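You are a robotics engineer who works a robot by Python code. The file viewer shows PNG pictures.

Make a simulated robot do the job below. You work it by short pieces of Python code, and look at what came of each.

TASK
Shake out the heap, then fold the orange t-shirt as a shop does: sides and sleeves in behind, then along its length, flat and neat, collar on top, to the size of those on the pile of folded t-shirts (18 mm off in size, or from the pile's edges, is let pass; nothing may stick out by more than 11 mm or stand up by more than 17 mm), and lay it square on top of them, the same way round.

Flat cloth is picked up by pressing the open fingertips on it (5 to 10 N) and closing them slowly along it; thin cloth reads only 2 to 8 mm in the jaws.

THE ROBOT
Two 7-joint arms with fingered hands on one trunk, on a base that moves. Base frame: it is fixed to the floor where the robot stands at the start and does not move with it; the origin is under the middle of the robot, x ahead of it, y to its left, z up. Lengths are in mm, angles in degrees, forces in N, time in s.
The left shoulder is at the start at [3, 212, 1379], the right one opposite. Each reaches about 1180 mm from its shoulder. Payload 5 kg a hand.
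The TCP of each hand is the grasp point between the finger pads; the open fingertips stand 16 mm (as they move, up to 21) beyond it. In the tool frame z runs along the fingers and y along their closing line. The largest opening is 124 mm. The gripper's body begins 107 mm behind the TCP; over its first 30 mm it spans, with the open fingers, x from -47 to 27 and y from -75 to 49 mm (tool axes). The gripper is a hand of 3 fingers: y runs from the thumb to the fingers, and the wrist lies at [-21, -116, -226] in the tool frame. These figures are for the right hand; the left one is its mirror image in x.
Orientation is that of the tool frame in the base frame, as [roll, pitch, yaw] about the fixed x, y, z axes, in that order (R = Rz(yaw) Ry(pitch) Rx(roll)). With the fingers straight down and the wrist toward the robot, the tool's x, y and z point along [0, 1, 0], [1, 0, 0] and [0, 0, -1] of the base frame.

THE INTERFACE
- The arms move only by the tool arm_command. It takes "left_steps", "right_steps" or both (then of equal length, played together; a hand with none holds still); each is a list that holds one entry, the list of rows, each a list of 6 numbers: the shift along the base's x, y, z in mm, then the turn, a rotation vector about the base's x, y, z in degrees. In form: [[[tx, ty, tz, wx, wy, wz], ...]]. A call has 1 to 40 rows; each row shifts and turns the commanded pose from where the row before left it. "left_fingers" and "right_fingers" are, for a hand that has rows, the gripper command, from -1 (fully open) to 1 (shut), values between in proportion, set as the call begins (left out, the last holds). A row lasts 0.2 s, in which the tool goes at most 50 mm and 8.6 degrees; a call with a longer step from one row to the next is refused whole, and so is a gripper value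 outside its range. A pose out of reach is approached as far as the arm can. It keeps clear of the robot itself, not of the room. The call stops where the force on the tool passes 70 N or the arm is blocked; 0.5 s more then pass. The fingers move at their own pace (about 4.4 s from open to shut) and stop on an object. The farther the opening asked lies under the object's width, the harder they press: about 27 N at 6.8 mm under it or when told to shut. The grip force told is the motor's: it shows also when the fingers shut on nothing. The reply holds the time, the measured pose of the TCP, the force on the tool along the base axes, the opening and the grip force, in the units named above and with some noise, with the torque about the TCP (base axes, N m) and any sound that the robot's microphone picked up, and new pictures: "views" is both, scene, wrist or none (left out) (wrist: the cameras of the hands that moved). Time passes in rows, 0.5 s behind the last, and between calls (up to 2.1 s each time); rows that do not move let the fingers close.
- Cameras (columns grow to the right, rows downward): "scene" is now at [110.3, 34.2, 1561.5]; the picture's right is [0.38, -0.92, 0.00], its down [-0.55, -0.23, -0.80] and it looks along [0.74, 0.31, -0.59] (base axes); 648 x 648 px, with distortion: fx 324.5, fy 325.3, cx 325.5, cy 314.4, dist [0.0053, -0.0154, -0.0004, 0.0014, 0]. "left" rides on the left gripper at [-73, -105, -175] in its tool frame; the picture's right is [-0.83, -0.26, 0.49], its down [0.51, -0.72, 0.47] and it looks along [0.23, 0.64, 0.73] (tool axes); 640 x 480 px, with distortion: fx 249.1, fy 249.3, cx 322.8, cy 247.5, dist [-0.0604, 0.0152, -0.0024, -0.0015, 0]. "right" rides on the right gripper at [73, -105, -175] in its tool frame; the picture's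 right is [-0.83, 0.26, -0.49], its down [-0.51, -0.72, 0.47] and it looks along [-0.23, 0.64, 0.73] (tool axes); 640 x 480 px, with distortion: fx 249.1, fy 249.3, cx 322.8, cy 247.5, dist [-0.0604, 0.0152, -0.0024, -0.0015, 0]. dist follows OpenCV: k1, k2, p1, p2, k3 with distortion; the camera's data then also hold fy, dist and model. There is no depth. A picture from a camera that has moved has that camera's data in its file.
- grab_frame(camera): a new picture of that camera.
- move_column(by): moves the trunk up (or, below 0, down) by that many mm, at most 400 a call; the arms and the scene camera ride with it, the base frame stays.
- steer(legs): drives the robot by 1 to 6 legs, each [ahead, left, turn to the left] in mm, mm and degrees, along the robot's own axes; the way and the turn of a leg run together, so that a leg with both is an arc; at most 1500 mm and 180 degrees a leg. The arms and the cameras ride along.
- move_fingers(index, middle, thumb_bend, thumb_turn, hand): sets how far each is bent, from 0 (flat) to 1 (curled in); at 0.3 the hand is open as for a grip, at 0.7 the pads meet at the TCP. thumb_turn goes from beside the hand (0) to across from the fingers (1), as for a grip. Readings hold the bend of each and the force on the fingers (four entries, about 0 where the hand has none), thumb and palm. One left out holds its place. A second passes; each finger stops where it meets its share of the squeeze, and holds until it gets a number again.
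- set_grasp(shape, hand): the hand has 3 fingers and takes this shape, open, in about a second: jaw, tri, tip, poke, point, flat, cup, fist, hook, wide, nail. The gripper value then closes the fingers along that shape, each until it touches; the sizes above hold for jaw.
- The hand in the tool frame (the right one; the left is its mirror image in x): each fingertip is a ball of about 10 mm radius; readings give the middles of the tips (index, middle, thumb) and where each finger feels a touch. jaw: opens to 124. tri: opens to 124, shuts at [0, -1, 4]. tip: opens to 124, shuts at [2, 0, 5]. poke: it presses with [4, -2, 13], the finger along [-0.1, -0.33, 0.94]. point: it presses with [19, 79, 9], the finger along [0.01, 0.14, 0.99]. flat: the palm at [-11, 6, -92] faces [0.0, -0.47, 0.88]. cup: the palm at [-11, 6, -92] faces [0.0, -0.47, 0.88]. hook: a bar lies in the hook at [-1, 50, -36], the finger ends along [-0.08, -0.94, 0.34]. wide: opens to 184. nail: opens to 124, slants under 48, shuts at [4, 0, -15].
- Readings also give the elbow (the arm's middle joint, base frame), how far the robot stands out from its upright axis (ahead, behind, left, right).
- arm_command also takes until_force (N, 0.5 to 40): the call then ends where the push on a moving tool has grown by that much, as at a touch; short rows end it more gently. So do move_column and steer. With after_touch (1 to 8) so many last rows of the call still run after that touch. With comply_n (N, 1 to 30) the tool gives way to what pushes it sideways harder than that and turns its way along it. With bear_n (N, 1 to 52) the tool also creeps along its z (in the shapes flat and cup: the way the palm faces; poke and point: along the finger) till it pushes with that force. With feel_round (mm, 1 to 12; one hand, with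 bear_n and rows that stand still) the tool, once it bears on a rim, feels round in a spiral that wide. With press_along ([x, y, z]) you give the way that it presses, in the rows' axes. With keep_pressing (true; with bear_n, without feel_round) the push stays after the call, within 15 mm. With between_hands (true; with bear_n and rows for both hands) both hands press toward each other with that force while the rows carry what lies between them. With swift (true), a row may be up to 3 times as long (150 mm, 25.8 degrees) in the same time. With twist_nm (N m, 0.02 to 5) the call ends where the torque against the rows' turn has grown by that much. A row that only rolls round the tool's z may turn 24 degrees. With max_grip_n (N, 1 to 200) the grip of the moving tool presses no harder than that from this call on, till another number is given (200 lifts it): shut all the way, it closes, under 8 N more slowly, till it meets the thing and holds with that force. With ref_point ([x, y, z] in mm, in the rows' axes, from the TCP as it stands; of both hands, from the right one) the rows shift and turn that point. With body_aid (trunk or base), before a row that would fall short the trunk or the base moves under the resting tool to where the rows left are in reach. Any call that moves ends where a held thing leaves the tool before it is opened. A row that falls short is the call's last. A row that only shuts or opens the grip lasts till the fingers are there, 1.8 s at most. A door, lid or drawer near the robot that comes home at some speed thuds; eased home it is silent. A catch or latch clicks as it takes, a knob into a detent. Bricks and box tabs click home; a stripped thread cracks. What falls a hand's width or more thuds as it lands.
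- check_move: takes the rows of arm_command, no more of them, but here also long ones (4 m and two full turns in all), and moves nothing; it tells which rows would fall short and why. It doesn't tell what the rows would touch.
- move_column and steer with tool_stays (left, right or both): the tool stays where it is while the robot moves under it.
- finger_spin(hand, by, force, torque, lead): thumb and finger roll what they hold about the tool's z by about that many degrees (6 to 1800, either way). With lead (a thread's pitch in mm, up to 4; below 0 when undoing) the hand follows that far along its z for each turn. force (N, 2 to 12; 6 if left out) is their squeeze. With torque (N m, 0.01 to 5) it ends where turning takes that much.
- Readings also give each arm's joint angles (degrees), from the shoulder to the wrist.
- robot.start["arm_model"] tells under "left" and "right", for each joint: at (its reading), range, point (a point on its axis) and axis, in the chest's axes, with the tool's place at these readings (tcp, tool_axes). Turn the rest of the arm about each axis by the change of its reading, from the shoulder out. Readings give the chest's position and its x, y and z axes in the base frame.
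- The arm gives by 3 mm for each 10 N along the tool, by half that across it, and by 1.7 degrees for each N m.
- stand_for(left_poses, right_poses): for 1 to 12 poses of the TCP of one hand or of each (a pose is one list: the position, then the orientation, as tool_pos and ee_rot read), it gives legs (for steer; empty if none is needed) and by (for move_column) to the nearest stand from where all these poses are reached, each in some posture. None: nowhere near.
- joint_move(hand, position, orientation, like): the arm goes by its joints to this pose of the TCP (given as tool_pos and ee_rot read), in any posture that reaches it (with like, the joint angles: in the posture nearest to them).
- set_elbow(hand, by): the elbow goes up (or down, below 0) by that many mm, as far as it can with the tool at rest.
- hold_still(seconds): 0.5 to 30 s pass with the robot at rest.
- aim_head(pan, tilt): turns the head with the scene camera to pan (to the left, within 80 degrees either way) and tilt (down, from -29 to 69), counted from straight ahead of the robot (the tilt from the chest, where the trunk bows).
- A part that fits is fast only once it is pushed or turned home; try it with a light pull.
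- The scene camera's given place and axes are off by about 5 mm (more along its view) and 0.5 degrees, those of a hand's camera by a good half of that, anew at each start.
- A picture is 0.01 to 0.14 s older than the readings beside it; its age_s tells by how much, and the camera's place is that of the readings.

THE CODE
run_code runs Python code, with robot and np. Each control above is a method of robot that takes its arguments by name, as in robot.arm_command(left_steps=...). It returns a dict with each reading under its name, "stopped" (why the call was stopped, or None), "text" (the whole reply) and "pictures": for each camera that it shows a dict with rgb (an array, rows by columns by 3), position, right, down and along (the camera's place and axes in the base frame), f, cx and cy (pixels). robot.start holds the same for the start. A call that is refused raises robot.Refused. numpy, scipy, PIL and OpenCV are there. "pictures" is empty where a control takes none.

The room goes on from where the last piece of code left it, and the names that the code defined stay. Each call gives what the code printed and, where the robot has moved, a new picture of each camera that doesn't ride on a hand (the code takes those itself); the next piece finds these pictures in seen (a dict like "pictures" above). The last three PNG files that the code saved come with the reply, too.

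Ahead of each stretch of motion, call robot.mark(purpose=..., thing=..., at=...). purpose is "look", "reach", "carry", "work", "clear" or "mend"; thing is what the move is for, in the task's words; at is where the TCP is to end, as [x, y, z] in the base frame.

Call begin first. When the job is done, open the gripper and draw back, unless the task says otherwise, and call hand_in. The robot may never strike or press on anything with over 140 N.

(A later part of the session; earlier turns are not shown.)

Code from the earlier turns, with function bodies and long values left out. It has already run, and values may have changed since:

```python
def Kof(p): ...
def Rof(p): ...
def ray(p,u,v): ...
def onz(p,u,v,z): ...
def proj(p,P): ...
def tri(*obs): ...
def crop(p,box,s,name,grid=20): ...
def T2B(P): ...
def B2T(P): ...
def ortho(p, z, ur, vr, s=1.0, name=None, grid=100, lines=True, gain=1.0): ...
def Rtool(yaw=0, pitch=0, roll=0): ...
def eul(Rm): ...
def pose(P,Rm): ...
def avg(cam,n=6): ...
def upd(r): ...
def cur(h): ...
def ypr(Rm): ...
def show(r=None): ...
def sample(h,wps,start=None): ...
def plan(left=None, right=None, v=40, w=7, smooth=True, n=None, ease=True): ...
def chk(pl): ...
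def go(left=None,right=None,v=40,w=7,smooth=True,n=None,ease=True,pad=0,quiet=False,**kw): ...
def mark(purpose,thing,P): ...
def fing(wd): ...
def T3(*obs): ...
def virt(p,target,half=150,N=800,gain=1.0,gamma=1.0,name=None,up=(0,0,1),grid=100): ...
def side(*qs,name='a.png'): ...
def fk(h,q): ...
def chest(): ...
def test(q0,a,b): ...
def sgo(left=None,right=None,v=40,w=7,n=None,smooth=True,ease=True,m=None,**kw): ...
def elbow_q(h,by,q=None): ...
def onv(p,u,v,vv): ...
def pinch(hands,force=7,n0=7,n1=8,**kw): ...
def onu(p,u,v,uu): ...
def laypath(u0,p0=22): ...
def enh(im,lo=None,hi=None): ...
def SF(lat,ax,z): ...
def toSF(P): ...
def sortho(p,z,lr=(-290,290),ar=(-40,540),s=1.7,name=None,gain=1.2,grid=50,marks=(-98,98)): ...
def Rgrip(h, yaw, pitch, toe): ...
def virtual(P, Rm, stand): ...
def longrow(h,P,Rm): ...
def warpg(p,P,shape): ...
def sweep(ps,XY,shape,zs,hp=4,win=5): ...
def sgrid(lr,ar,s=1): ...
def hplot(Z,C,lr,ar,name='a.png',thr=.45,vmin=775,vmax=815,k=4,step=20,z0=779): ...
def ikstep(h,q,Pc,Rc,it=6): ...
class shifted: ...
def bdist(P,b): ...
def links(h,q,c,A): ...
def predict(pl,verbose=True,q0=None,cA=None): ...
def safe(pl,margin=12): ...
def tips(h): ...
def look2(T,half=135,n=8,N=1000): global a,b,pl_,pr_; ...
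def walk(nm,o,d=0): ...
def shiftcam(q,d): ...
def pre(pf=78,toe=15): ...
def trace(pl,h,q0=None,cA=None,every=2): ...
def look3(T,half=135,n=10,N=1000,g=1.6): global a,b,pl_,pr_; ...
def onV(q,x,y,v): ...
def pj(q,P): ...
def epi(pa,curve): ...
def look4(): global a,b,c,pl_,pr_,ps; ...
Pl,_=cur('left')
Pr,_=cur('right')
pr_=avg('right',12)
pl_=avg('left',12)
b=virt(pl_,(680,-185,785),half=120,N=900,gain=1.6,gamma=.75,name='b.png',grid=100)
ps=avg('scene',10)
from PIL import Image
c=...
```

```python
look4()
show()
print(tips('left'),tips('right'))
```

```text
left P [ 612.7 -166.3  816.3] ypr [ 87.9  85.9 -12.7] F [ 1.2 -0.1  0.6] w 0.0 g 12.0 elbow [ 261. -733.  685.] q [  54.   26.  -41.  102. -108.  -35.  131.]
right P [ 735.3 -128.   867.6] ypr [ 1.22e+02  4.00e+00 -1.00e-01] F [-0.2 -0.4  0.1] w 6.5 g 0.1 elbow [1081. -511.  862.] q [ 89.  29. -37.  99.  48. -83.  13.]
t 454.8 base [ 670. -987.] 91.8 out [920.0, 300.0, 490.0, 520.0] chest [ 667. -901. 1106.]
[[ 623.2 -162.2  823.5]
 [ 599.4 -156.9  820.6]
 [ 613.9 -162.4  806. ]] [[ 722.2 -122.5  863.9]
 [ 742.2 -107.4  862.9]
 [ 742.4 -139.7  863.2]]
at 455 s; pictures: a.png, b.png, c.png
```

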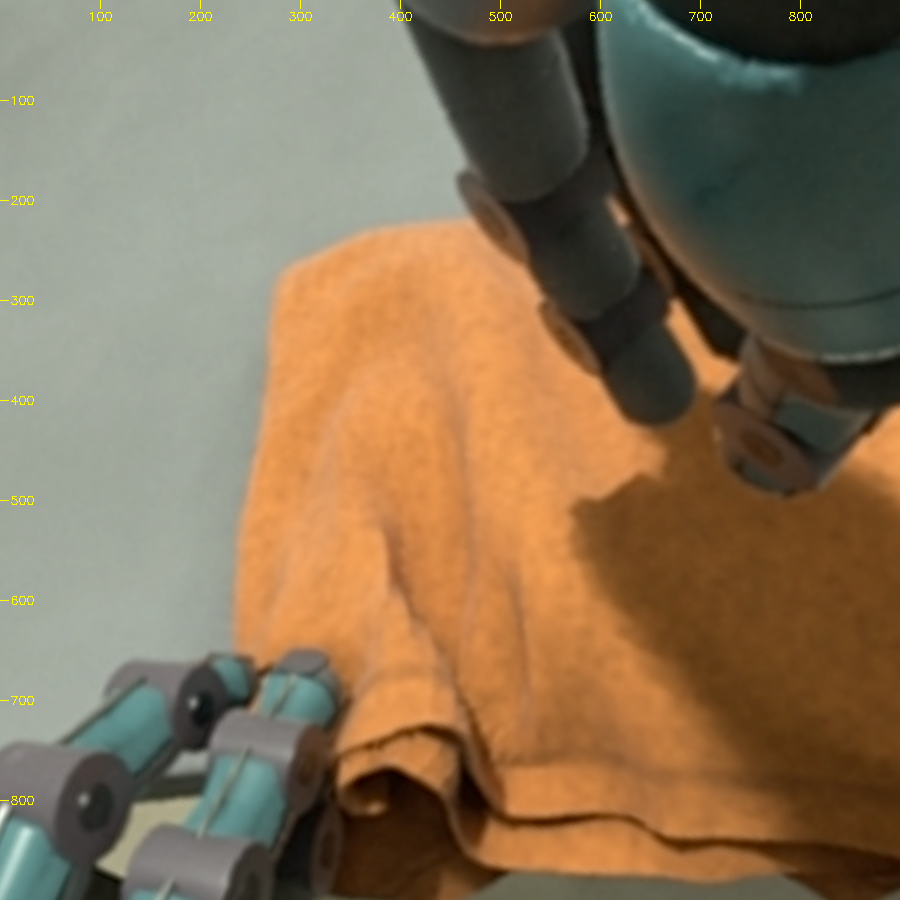

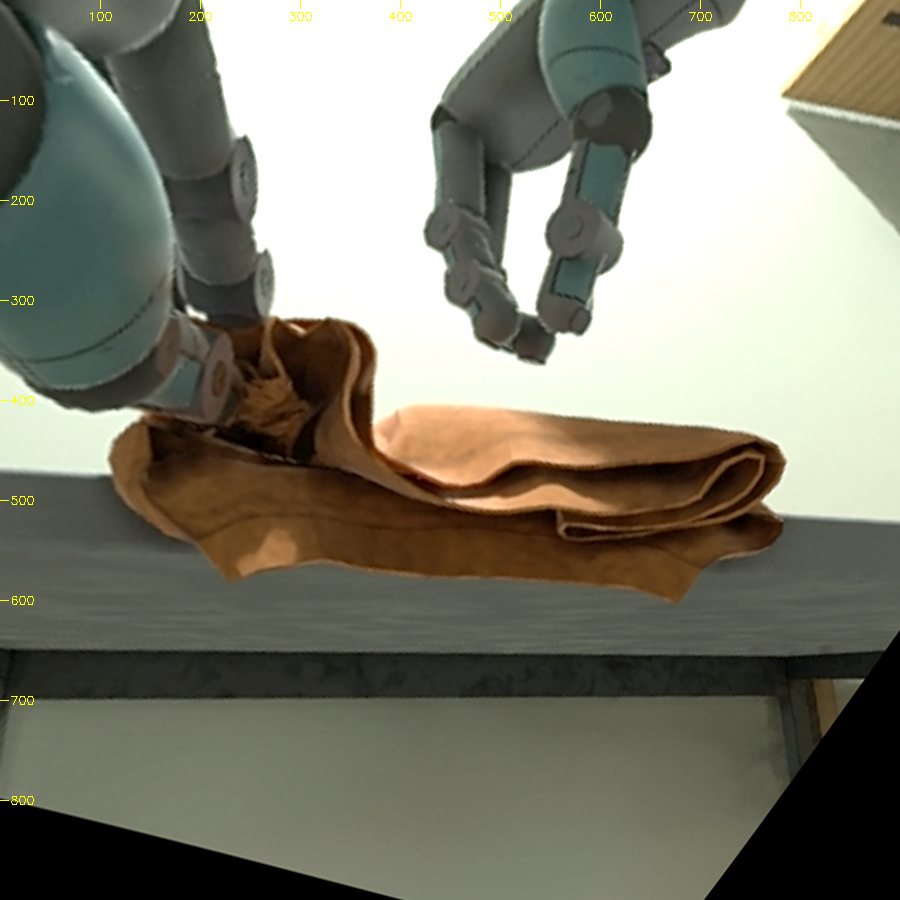

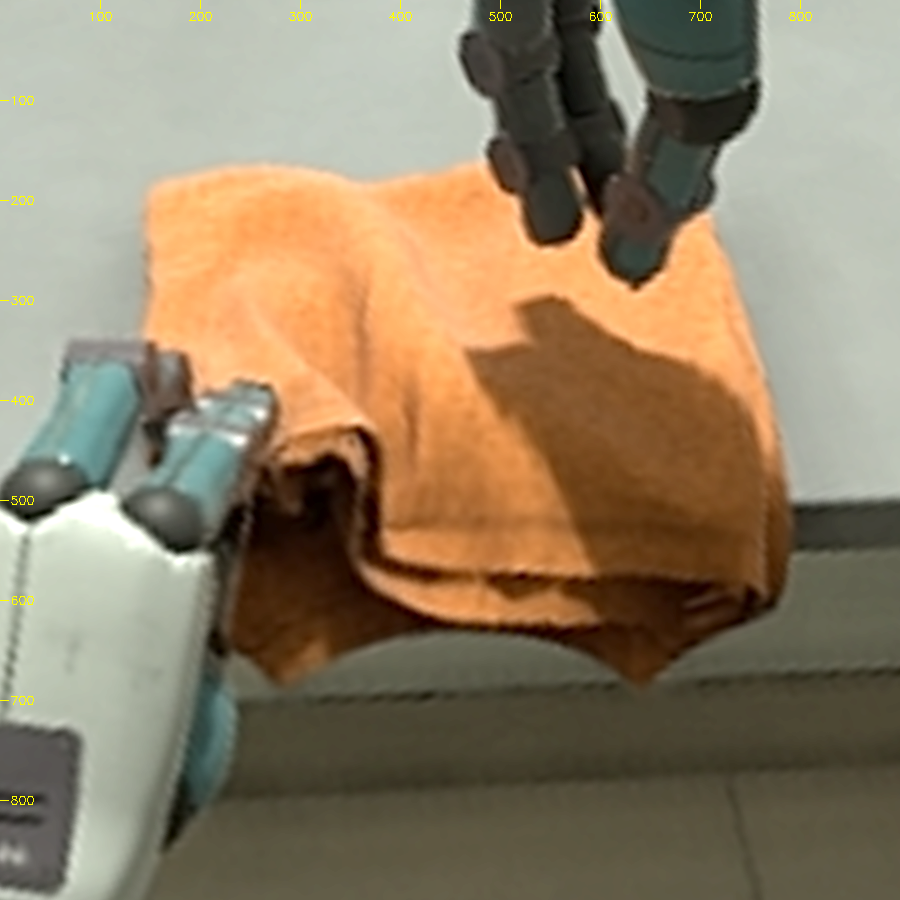

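```python
bb=shiftcam(b,(4.7,0,0))
pts=[(785,465),(765,440),(700,452),(600,468),(510,465),(470,483),(440,483),(385,450),(372,410),(375,360),(355,325),(300,320),(270,320),(200,320)]
for v in (-180,-190):
    X=np.array([onV(bb,x,y,v) for x,y in pts]);print(v,X.round(0).tolist(),np.linalg.norm(np.diff(X,axis=0),axis=1).sum())
for nm,pa in dict(rc=((780,462),(765,595)),arch=((355,325),(365,432)),low=((450,485),(385,560)),tipR=((680,600),(642,685)),tipL=((230,580),(280,685)),rs=((782,525),(785,600))).items():
    print(nm,T3((bb,*pa[0]),(c,*pa[1])))
print(onV(bb,110,460,-185),onV(bb,150,425,-185))
for xy in [(150,190),(145,330),(710,210),(790,500)]:
    print(xy,B2T(onz(c,*xy,795)).round(),B2T(onz(c,*xy,785)).round())
a2=virt(pr_,(640,-165,805),half=70,N=900,gain=1.6,gamma=.8,name='a.png',grid=100)
b2=virt(pl_,(630,-180,800),half=55,N=900,gain=2.2,gamma=.7,name='b.png',grid=100)
```

```text
-180 [[791.0, -180.0, 790.0], [786.0, -180.0, 797.0], [763.0, -180.0, 792.0], [730.0, -180.0, 785.0], [703.0, -180.0, 784.0], [691.0, -180.0, 778.0], [683.0, -180.0, 777.0], [668.0, -180.0, 785.0], [664.0, -180.0, 797.0], [664.0, -180.0, 812.0], [658.0, -180.0, 822.0], [643.0, -180.0, 821.0], [635.0, -180.0, 820.0], [617.0, -180.0, 818.0]] 212.31483196148645
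-190 [[783.0, -190.0, 786.0], [778.0, -190.0, 793.0], [756.0, -190.0, 788.0], [725.0, -190.0, 781.0], [700.0, -190.0, 780.0], [689.0, -190.0, 775.0], [681.0, -190.0, 774.0], [667.0, -190.0, 782.0], [663.0, -190.0, 793.0], [663.0, -190.0, 807.0], [658.0, -190.0, 816.0], [643.0, -190.0, 816.0], [636.0, -190.0, 815.0], [619.0, -190.0, 813.0]] 200.6141151525024
rc (array([ 767.9, -206.7,  781. ]), [0.3, 0.3])
arch (array([ 655.7, -176.1,  823.8]), [3.0, 3.0])
low (array([ 671.1, -183.1,  777.6]), [13.9, 13.9])
tipR (array([ 734.8, -204.5,  745.2]), [1.7, 1.7])
tipL (array([ 628.5, -197. ,  747.1]), [4.0, 4.0])
rs (array([ 777.2, -192.9,  767.5]), [0.2, 0.2])
[ 601.61557502 -185.          776.31540831] [ 609.38743228 -185.          785.84736132]
(150, 190) [583.  21. 795.] [581.  38. 785.]
(145, 330) [584. -72. 795.] [583. -57. 785.]
(710, 210) [783.  -8. 795.] [786.   9. 785.]
(790, 500) [ 779. -180.  795.] [ 782. -167.  785.]
at 455 s; pictures: a.png, b.png
```

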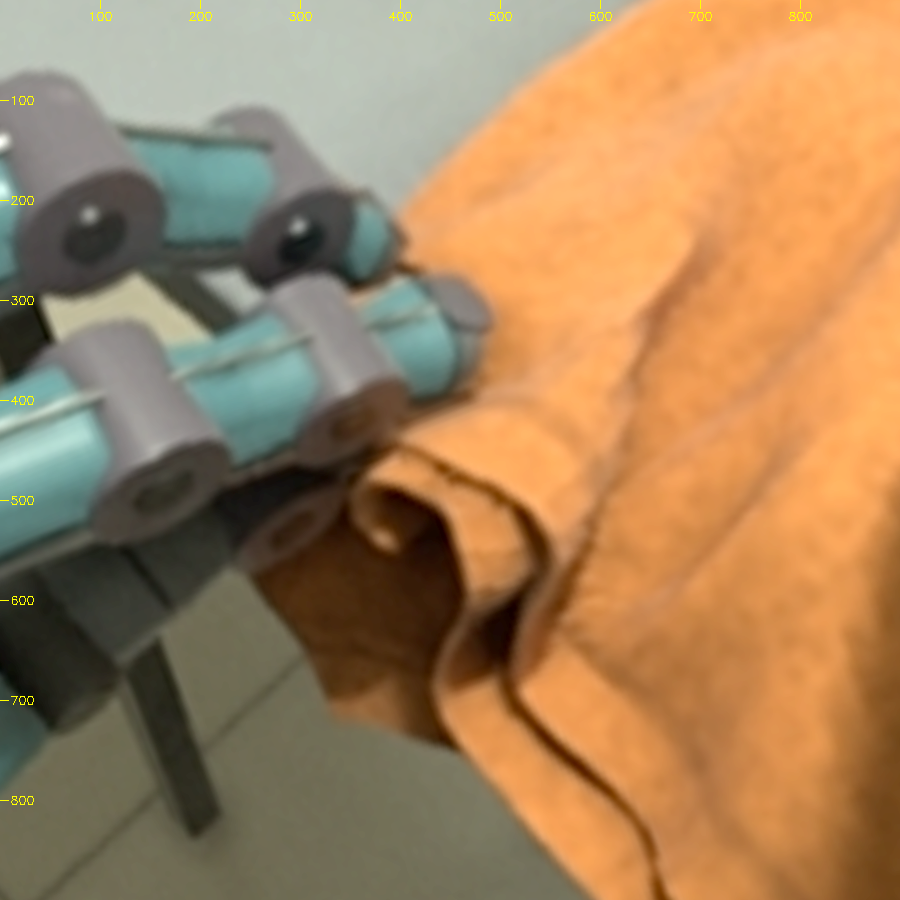

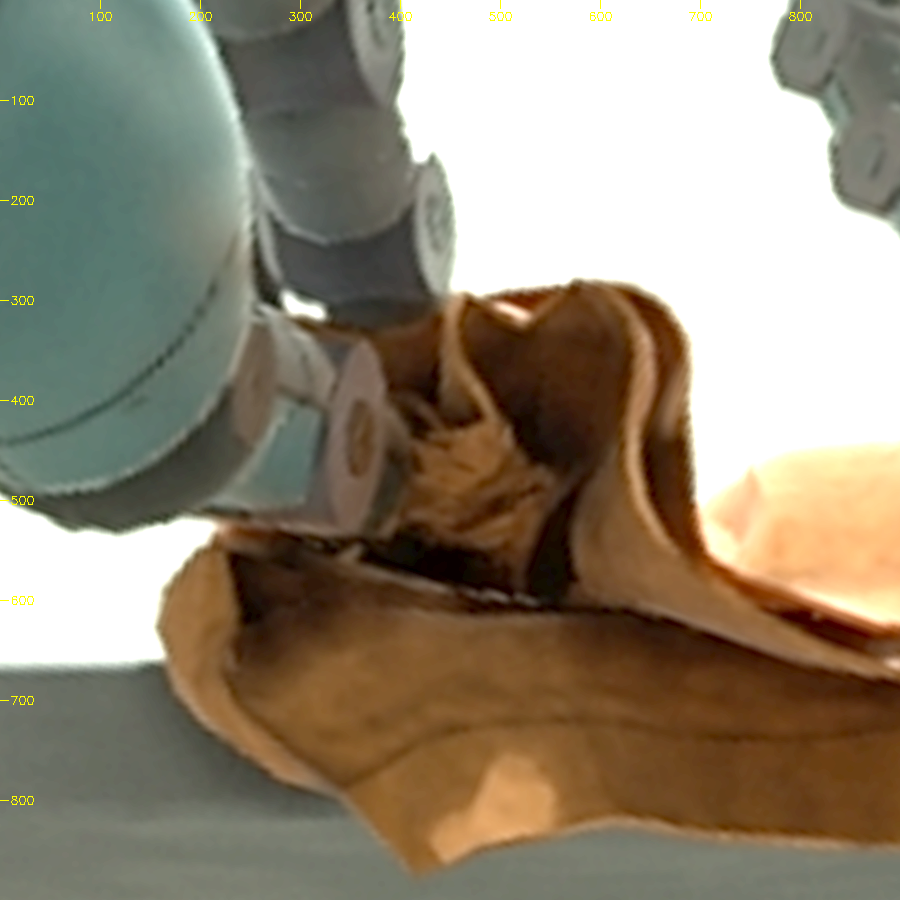

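```python
RL=cur('left')[1];RR=cur('right')[1]
r=sgo(left=[((604,-166.5,815),RL),((598.5,-167,812),RL),((598,-167,809),RL),((598,-167,809),RL)],
      right=[((737,-138,835),RR),((740,-140,818),RR),((742,-140,811.5),RR),((753,-140,811.5),RR)],v=12,ease=False,
      m=('work','orange t-shirt: spread the hem',(753,-140,811.5)))
look4()
```

```text
left clear (69, 'table', 10) err 0.0 elbow [ 249. -737.  690.] q [  54.   28.  -41.  102. -108.  -36.  133.]
right clear (96, 'table', 10) err 0.0 elbow [1101. -542.  835.] q [ 84.  32. -37. 101.  47. -78.  12.]
stopped: None
left P [ 598.5 -167.1  809. ] ypr [ 87.9  85.9 -12.7] F [ 1.4 -0.3  0.8] w 0.0 g 12.3 elbow [ 248. -737.  690.] q [  54.   28.  -41.  102. -108.  -36.  133.]
right P [ 752.5 -139.8  811.4] ypr [ 1.221e+02  4.000e+00 -1.000e-01] F [-0.3 -0.5  0.2] w 6.5 g 0.0 elbow [1100. -541.  834.] q [ 84.  31. -37. 101.  47. -79.  12.]
t 456.3 base [ 670. -987.] 91.8 out [900.0, 300.0, 510.0, 540.0] chest [ 667. -901. 1106.]
at 457 s; pictures: scene, a.png, b.png, c.png
```

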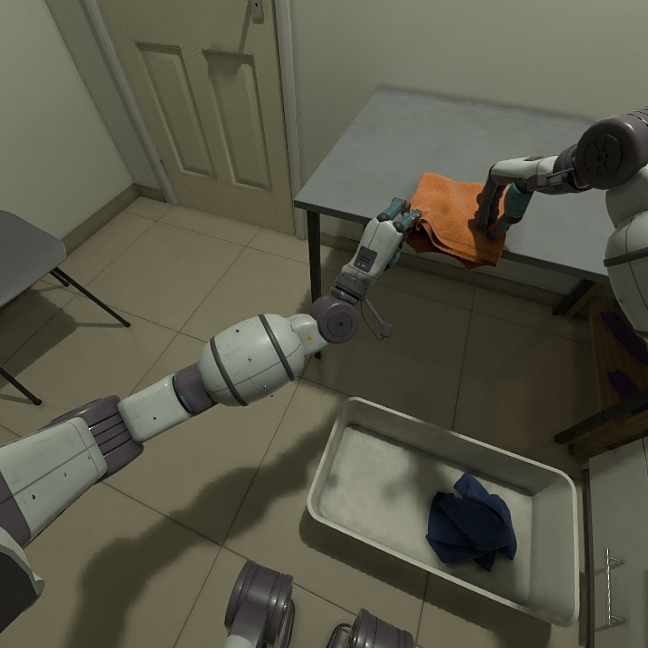

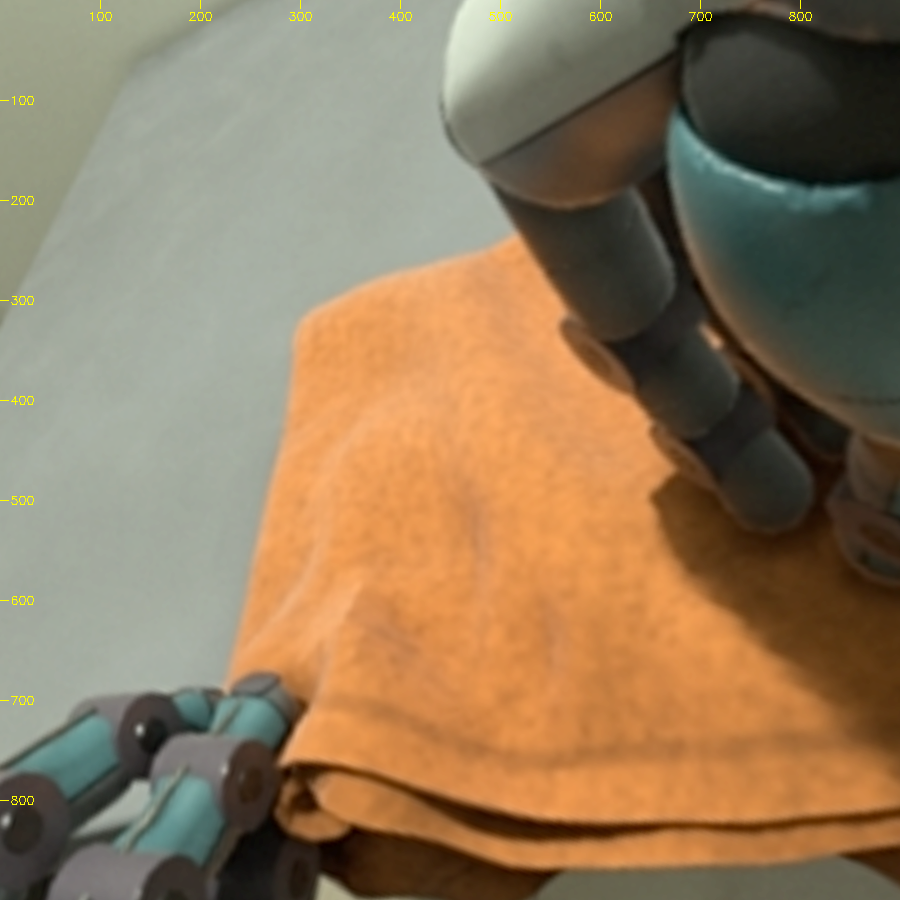

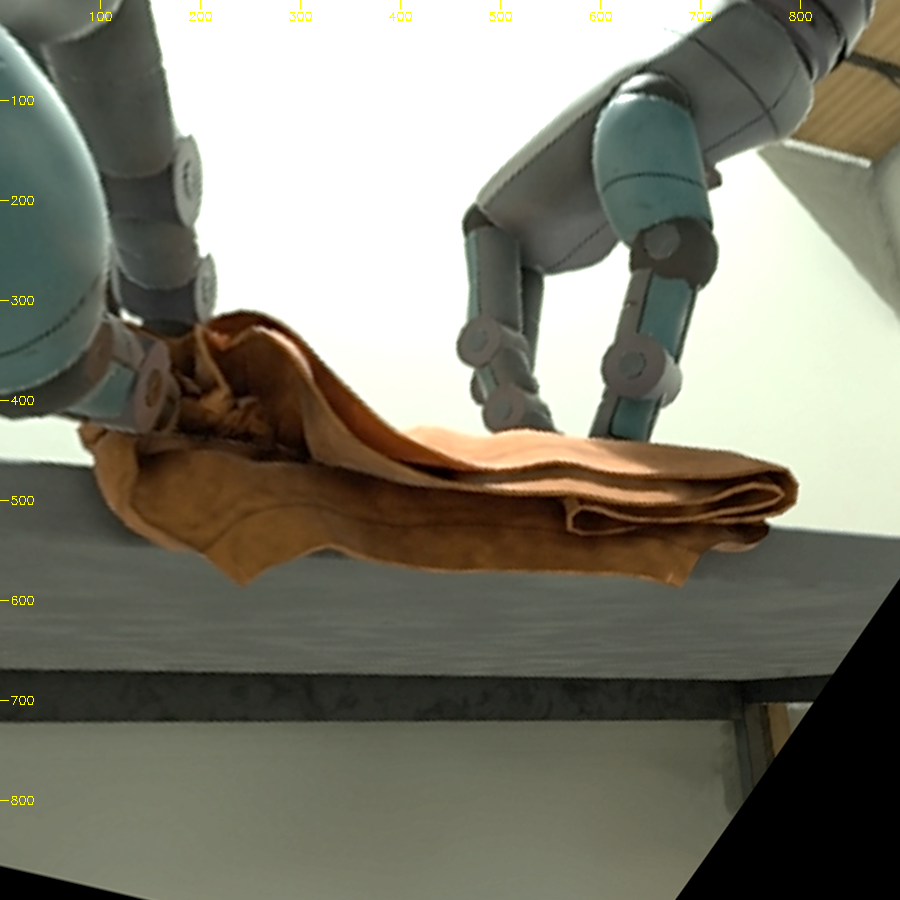

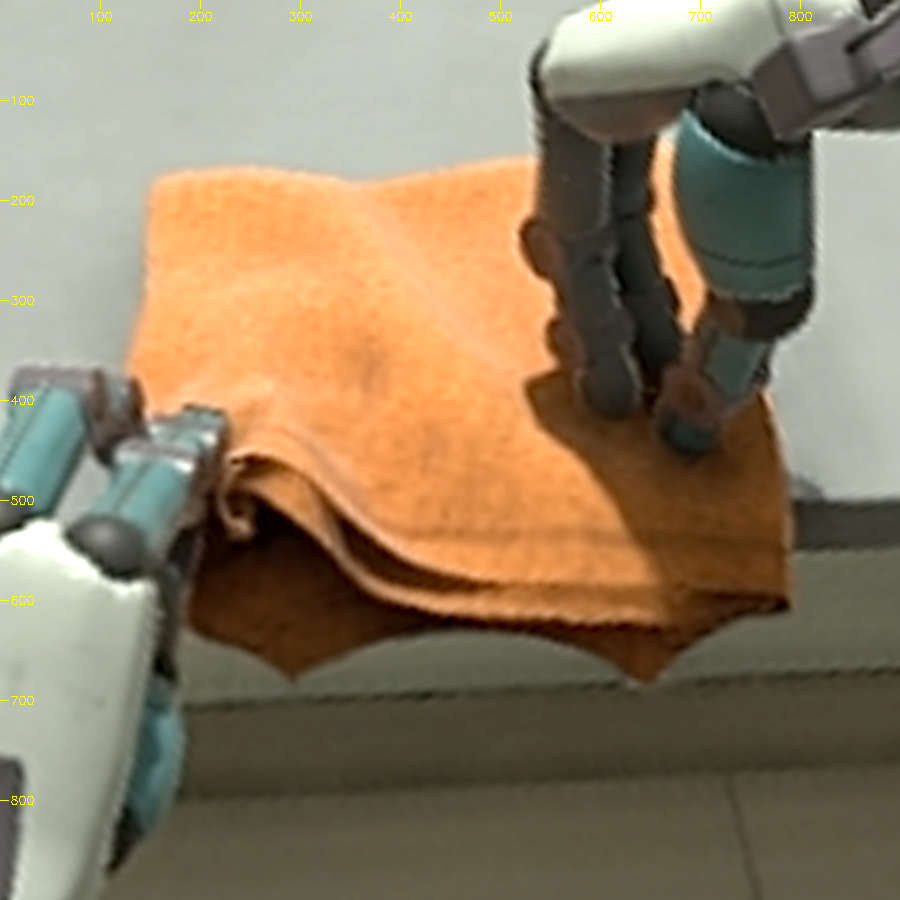

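```python
a=virt(pr_,(670,-170,790),half=110,N=1000,gain=1.7,gamma=.8,name='a.png',grid=100,up=(0,1,0))
b=virt(pl_,(665,-185,785),half=110,N=1000,gain=1.9,gamma=.7,name='b.png',grid=100)
ps=avg('scene',16)
c=virt(ps,(680,-170,785),half=120,N=1000,gain=1.6,gamma=.8,name='c.png',grid=100)
```

```text
at 457 s; pictures: a.png, b.png, c.png
```

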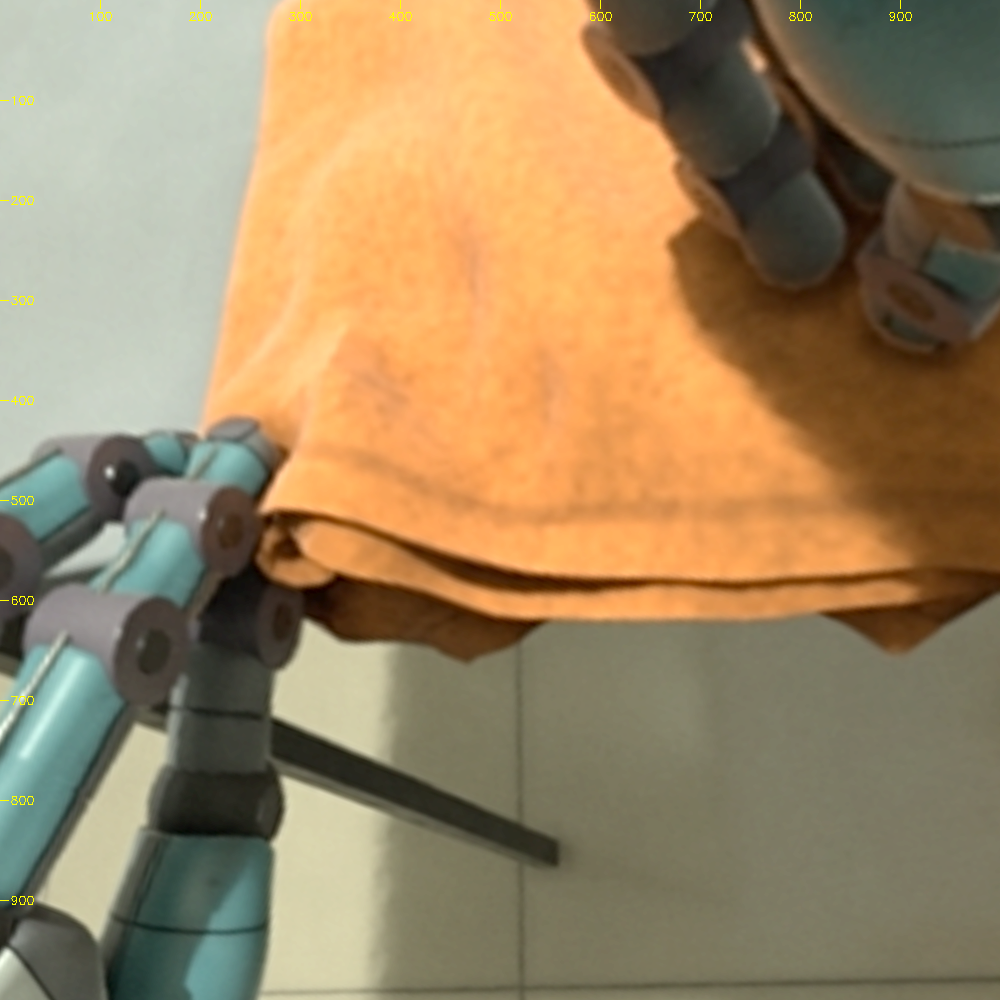

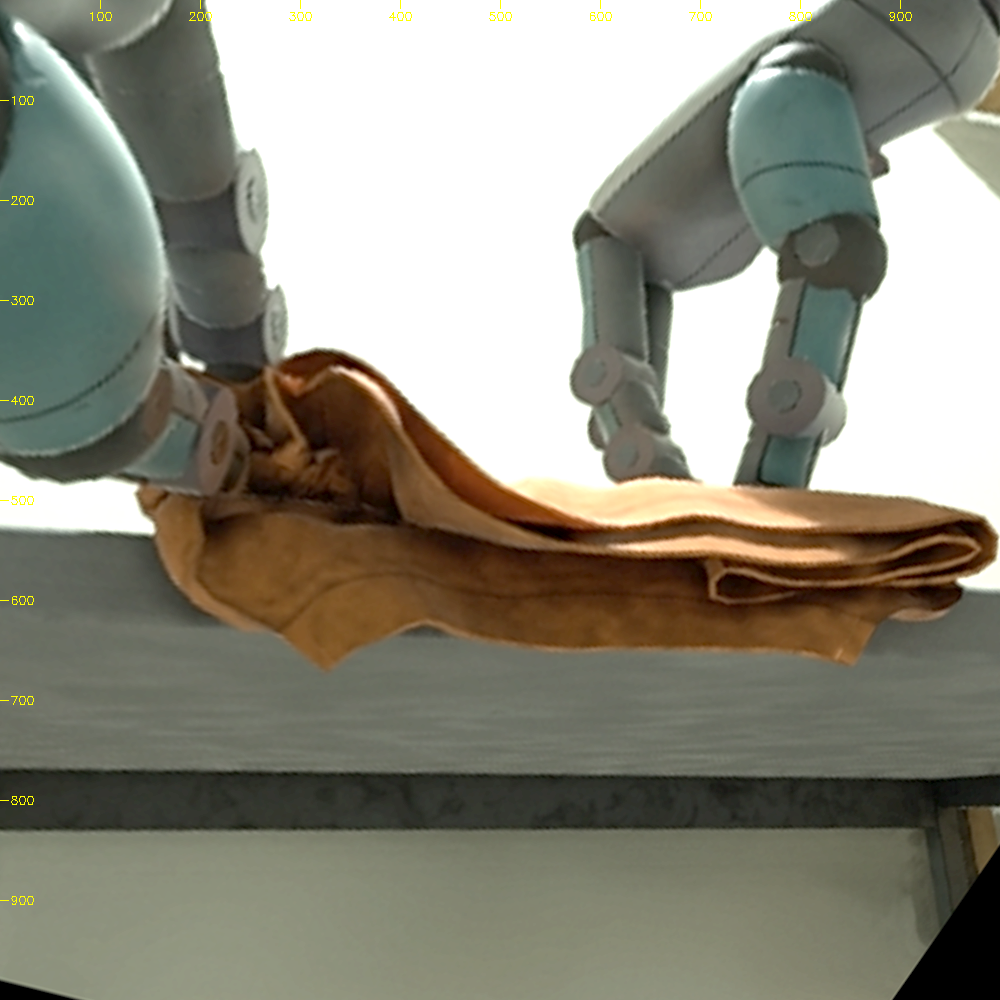

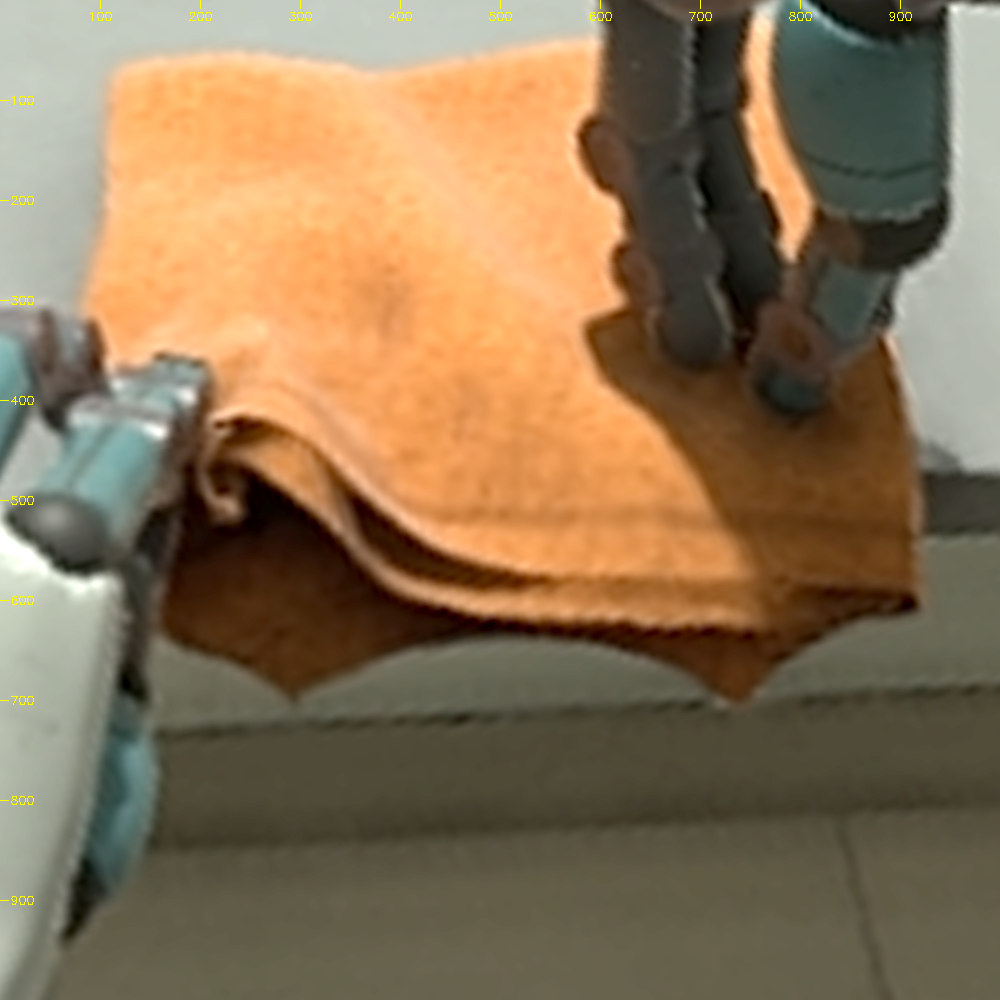

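```python
aa=shiftcam(a,(-5.6,0,0));bb=shiftcam(b,(4.7,0,0))
print('tipL',T3((aa,467,660),(bb,330,670)),T3((aa,467,660),(c,295,700)),T3((bb,330,670),(c,295,700)))
print('tipR',T3((aa,895,655),(bb,855,663)),T3((aa,895,655),(c,740,705)),T3((bb,855,663),(c,740,705)))
print('rc',T3((bb,995,545),(c,917,600)))
print('seamL',T3((aa,330,578),(bb,305,445)),T3((aa,330,578),(c,238,512)))
def match(qa,ca,qb,cb):
    # for points on a curve in qa find crossing with polyline cb in qb
    cb=np.array(cb,float);t=np.r_[0,np.cumsum(np.linalg.norm(np.diff(cb,axis=0),axis=1))];s=np.linspace(0,t[-1],300)
    C=np.c_[np.interp(s,t,cb[:,0]),np.interp(s,t,cb[:,1])]
    for p in ca:
        best=min(((T3((qa,*p),(qb,*x))) for x in C),key=lambda z:z[1][0])
        print(p,best)
print('top layer');match(aa,[(290,512),(350,518),(450,550),(550,578),(700,582),(850,575)],bb,[(280,362),(320,350),(360,360),(400,405),(450,465),(510,505),(600,528),(700,520),(830,530),(960,515)])
print('2nd layer');match(aa,[(400,585),(500,615),(650,618),(800,615)],bb,[(385,410),(400,510),(480,535),(600,555),(720,558),(850,565),(940,538)])
print('left shoulder');match(aa,[(340,635),(400,645)],bb,[(160,540),(190,600),(240,628),(290,640),(330,670)])
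```

```text
tipL (array([ 635.6, -188.9,  745.8]), [0.3, 0.3]) (array([ 629.6, -184.1,  735.6]), [1.4, 1.4]) (array([ 631.9, -193.7,  745.2]), [3.2, 3.2])
tipR (array([ 738.6, -203.3,  748.9]), [0.7, 0.7]) (array([ 736.8, -200.4,  742.1]), [0.9, 0.9]) (array([ 735.4, -207.7,  748.2]), [1.0, 1.0])
rc (array([ 776. , -205.2,  776.1]), [0.9, 0.9])
seamL (array([ 626.2, -183.8,  795. ]), [0.9, 0.9]) (array([ 619. , -179. ,  789.6]), [2.5, 2.5])
top layer
(290, 512) (array([ 630.8, -180. ,  819.8]), [0.1, 0.1])
(350, 518) (array([ 641.6, -180.9,  814. ]), [0.1, 0.1])
(450, 550) (array([ 655.7, -183.3,  796.6]), [0.1, 0.1])
(550, 578) (array([ 672.9, -187.3,  782.9]), [0.1, 0.1])
(700, 582) (array([ 704.6, -192.5,  779.8]), [0.0, 0.0])
(850, 575) (array([ 733.7, -196.1,  779.8]), [0.1, 0.1])
2nd layer
(400, 585) (array([ 644.1, -189.5,  796.9]), [0.0, 0.0])
(500, 615) (array([ 658.3, -191. ,  776. ]), [0.0, 0.0])
(650, 618) (array([ 691.2, -195. ,  770.8]), [0.0, 0.0])
(800, 615) (array([ 722.3, -199.2,  770.6]), [0.0, 0.0])
left shoulder
(340, 635) (array([ 606.7, -182.9,  760.7]), [0.0, 0.0])
(400, 645) (array([ 620.4, -185.2,  753.5]), [0.0, 0.0])
at 457 s; pictures: none, as the robot has not moved
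```

```python
RL=cur('left')[1];RR=cur('right')[1]
r=sgo(left=[((598.5,-173,809),RL)],right=[((756,-146,842),RR)],n=3,ease=False,m=('work','orange t-shirt: even the hem',(598.5,-173,809)))
if r and not r['stopped']:
  r=sgo(left=[((599,-174,816),RL),((603,-225,816),RL),((618,-243,785),Rgrip('left',90,80,15))],
      right=[((768,-180,860),Rgrip('right',102,30,5)),((772,-234,835),Rgrip('right',93,58,11)),((762,-245,785),Rgrip('right',90,80,15))],
      v=25,w=6,left_fingers=fing(92),right_fingers=fing(92),pad=2,m=('reach','orange t-shirt: collar end',(762,-245,785)))
  look3((690,-180,785),half=135)
  ps=avg('scene',12);c=virt(ps,(685,-130,785),half=140,N=1000,gain=1.6,gamma=.8,name='c.png',grid=100)
```

```text
left clear (71, 'table', 10) err 0.0 elbow [ 247. -742.  689.] q [  53.   28.  -41.  102. -108.  -36.  132.]
right clear (106, 'table', 10) err 0.0 elbow [1103. -535.  846.] q [ 85.  32. -36. 102.  49. -81.  12.]
stopped: None
left P [ 598.  -173.   809.5] ypr [ 88.   85.9 -12.7] F [ 1.4 -0.3  0.8] w 0.0 g 12.2 elbow [ 247. -742.  690.] q [  53.   28.  -41.  102. -108.  -36.  132.]
right P [ 756.3 -145.7  842.4] ypr [122.    3.9  -0.2] F [ 0.2 -0.3  0.3] w 6.5 g 0.1 elbow [1105. -534.  849.] q [ 86.  32. -37. 102.  49. -81.  13.]
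t 457.9 base [ 670. -987.] 91.8 out [900.0, 300.0, 510.0, 540.0] chest [ 667. -901. 1107.]
left clear (74, 'table', 10) err 0.0 elbow [ 254. -809.  668.] q [  44.   27.  -39.  112. -101.  -33.  121.]
right clear (104, 'chest', 2) err 0.0 elbow [ 868. -907.  616.] q [ 28.  -1.  -2. 114. -41.  14.  46.]
stopped: None
left P [ 617.8 -242.3  784.6] ypr [ 89.9  80.  -15.1] F [ 1.3 -0.1  0.6] w 91.4 g 0.1 elbow [ 255. -810.  667.] q [  44.   27.  -38.  112. -101.  -32.  121.]
right P [ 761.4 -245.1  784.1] ypr [89.3 80.3 15.7] F [-0.4 -0.6  0.3] w 92.3 g 0.0 elbow [ 872. -907.  616.] q [ 28.  -1.  -3. 114. -37.  14.  42.]
t 461.6 base [ 670. -987.] 91.8 out [770.0, 300.0, 500.0, 300.0] chest [ 667. -901. 1107.]
at 462 s; pictures: scene, a.png, b.png, c.png
```

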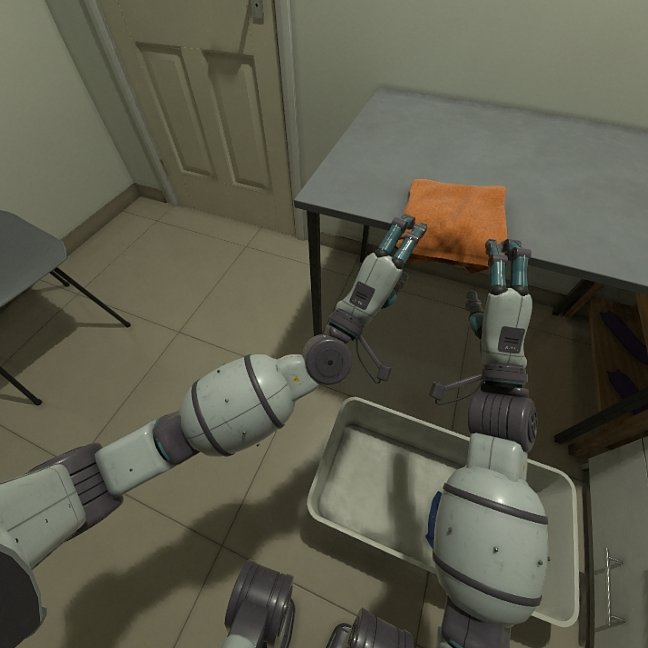

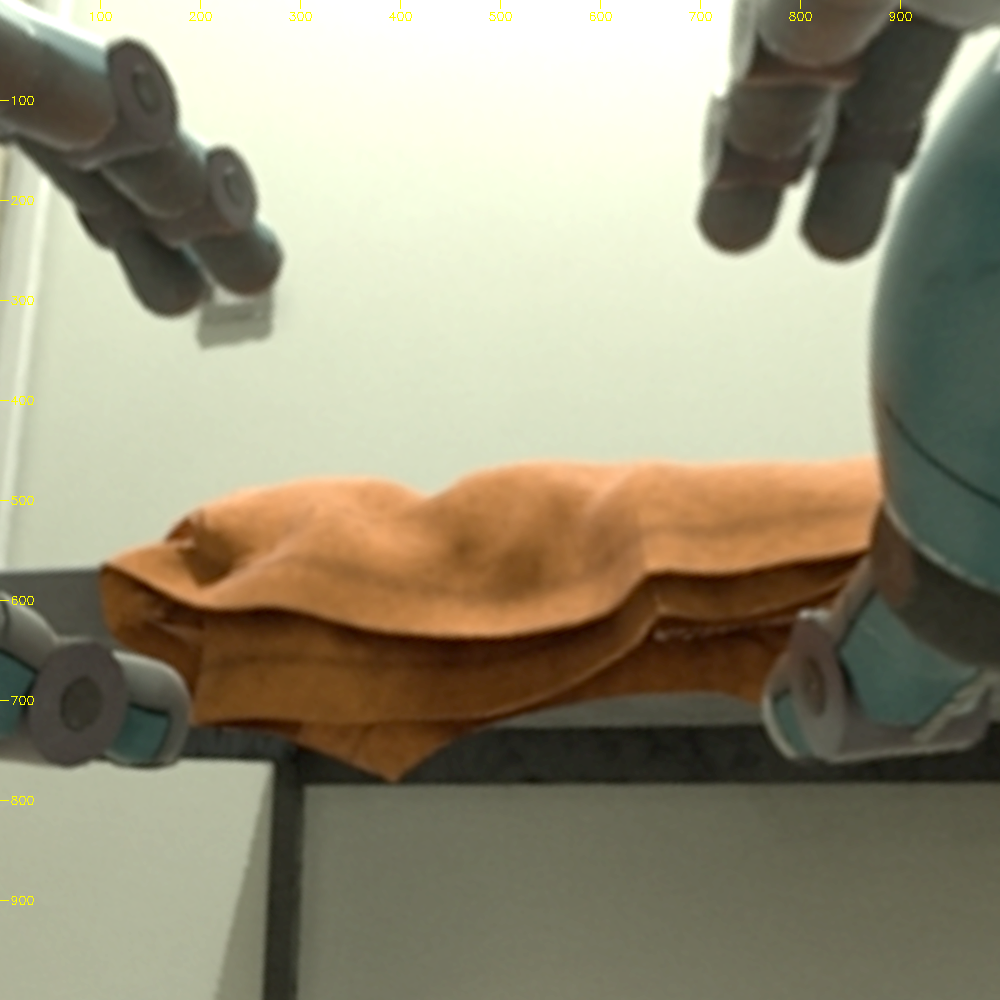

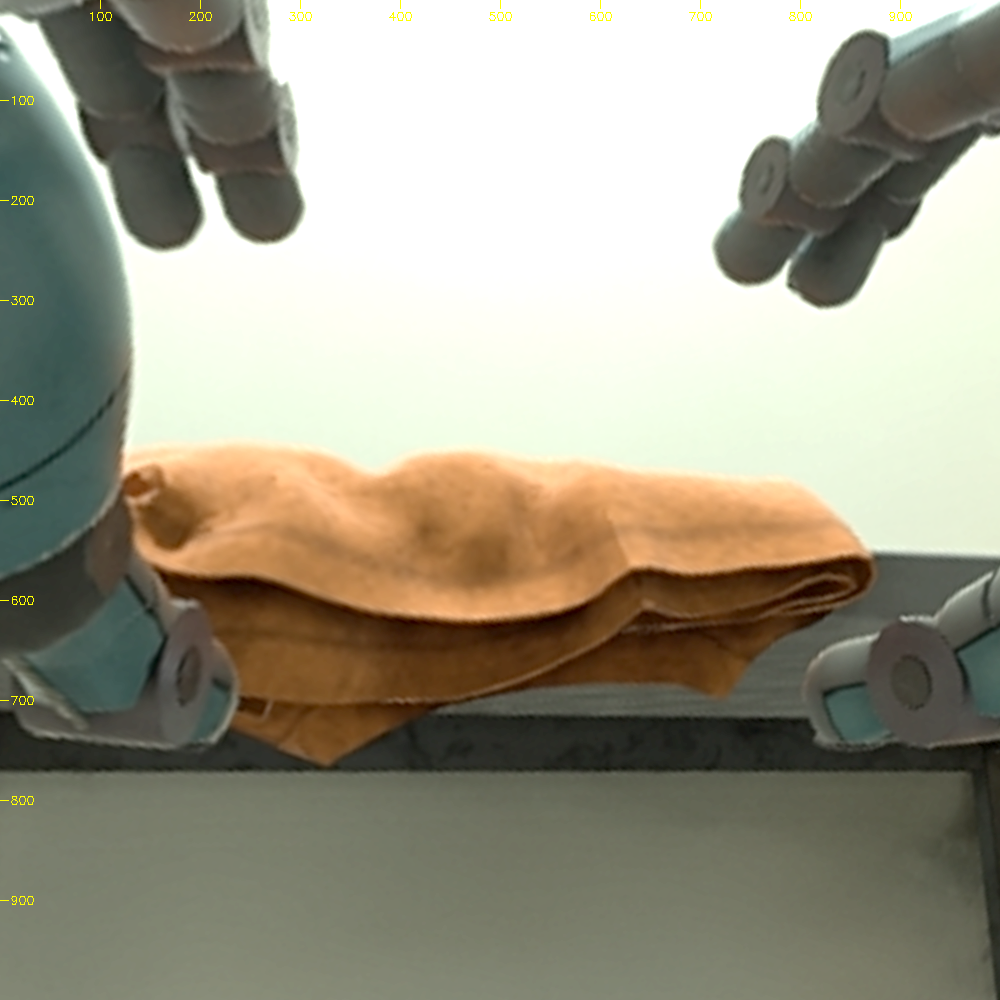

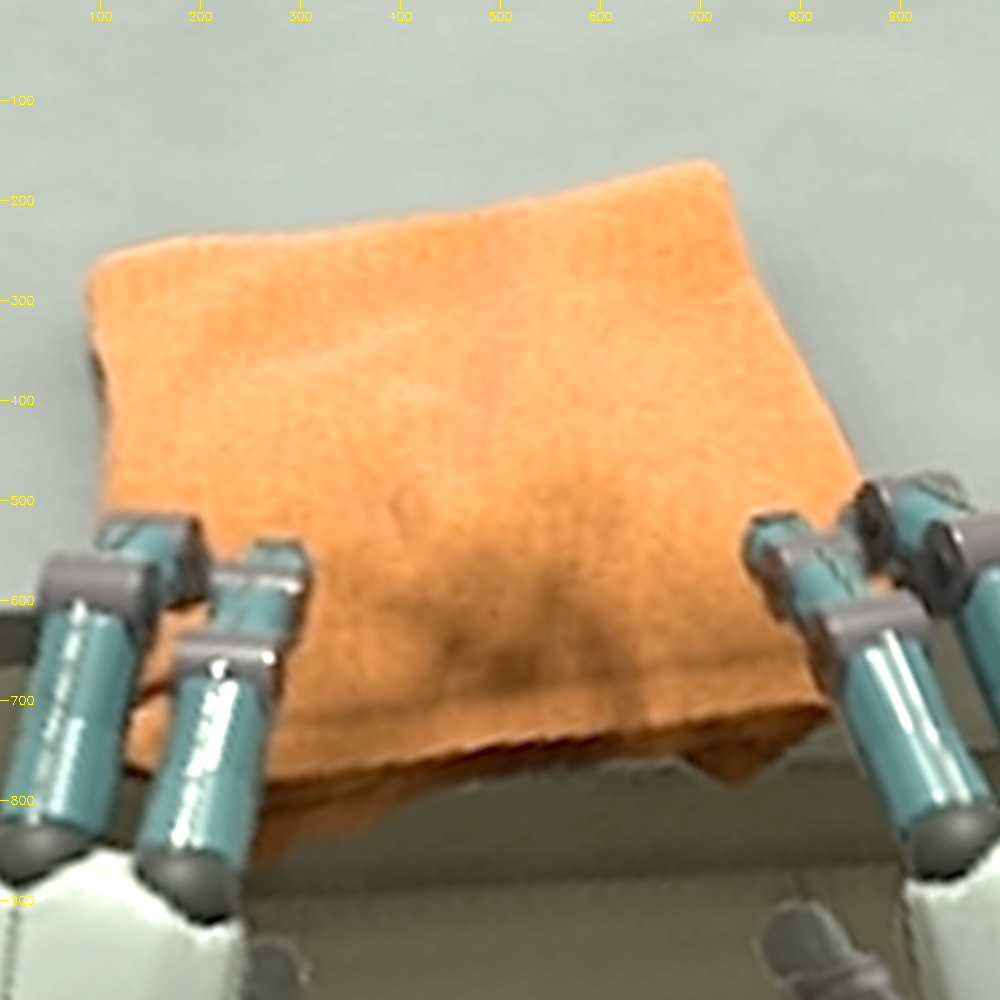

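```python
aa=shiftcam(a,(-4.7,0,4.5));bb=shiftcam(b,(4.7,0,0))
print('tipL',T3((aa,395,780),(bb,330,765)))
print('kink',T3((aa,647,575),(bb,632,570)))
print('seamR',T3((aa,657,640),(bb,622,632)))
print('seamL',T3((aa,192,720),(bb,238,700)))
print('dimple',T3((aa,205,580),(bb,178,545)),T3((aa,185,535),(bb,140,485)))
print('tipR',T3((bb,712,695),(c,735,785)),'rc',T3((bb,875,570),(c,835,708)))
print('top layer');match(bb,[(200,575),(280,580),(350,605),(480,622),(570,610),(700,572)],aa,[(105,567),(170,598),(200,605),(280,608),(370,628),(480,637),(580,625),(610,608),(647,575),(750,570),(860,550)])
print('2nd');match(bb,[(300,702),(400,700),(500,690),(580,655)],aa,[(192,720),(300,722),(450,720),(520,705),(590,675),(655,625)])
for xy in [(90,270),(180,238),(450,212),(715,162),(105,480),(860,470)]:
    print(xy,B2T(onz(c,*xy,795)).round(),B2T(onz(c,*xy,785)).round())
print(onV(aa,102,567,-215),onV(aa,102,567,-200),onV(aa,110,630,-205))
a2=virt(pr_,(615,-200,770),half=65,N=900,gain=2.2,gamma=.7,name='a.png',grid=100)
b2=virt(pl_,(615,-200,770),half=65,N=900,gain=2.2,gamma=.7,name='b.png',grid=100)
print(tips('left'),tips('right'))
```

```text
tipL (array([ 652.5, -160. ,  716.1]), [0.4, 0.4])
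kink (array([ 724.4, -201.2,  763.2]), [0.4, 0.4])
seamR (array([ 725.9, -186.2,  749.7]), [0.4, 0.4])
seamL (array([ 634. , -247.4,  727.5]), [0.7, 0.7])
dimple (array([ 615.9, -208.7,  764. ]), [0.5, 0.5]) (array([ 605.1, -200.2,  778.9]), [0.5, 0.5])
tipR (array([ 745. , -196. ,  732.8]), [0.9, 0.9]) rc (array([ 775.3, -209.7,  764.8]), [9.2, 9.2])
top layer
(200, 575) (array([ 617.4, -175.3,  762.9]), [0.0, 0.0])
(280, 580) (array([ 638.8, -208.9,  756.2]), [0.0, 0.0])
(350, 605) (array([ 655.4, -187.8,  754.2]), [0.0, 0.0])
(480, 622) (array([ 685. , -208.5,  748.3]), [0.5, 0.5])
(570, 610) (array([ 689.5, -277.9,  740.4]), [0.0, 0.0])
(700, 572) (array([ 686.1, -347.3,  733.9]), [0.0, 0.0])
2nd
(300, 702) (array([ 643.3, -117.2,  734.8]), [0.0, 0.0])
(400, 700) (array([ 666.7, -210.6,  729.6]), [0.0, 0.0])
(500, 690) (array([ 670.6, -317.3,  724. ]), [0.0, 0.0])
(580, 655) (array([ 711.7, -197.3,  741.9]), [0.0, 0.0])
(90, 270) [567. -12. 795.] [565.   5. 785.]
(180, 238) [594.   5. 795.] [593.  22. 785.]
(450, 212) [680.  15. 795.] [681.  32. 785.]
(715, 162) [770.  41. 795.] [773.  59. 785.]
(105, 480) [ 576. -126.  795.] [ 574. -111.  785.]
(860, 470) [ 785. -138.  795.] [ 788. -124.  785.]
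[ 591.4465896  -215.          767.36724352] [ 582.44322724 -200.          770.63263669] [ 589.38925297 -205.          753.17352764]
[[ 627.4 -229.2  839.3]
 [ 604.8 -225.   838.4]
 [ 618.8 -248.7  728.7]] [[ 751.4 -233.3  838. ]
 [ 775.5 -226.5  836.4]
 [ 761.2 -251.   726.8]]
at 462 s; pictures: a.png, b.png
```

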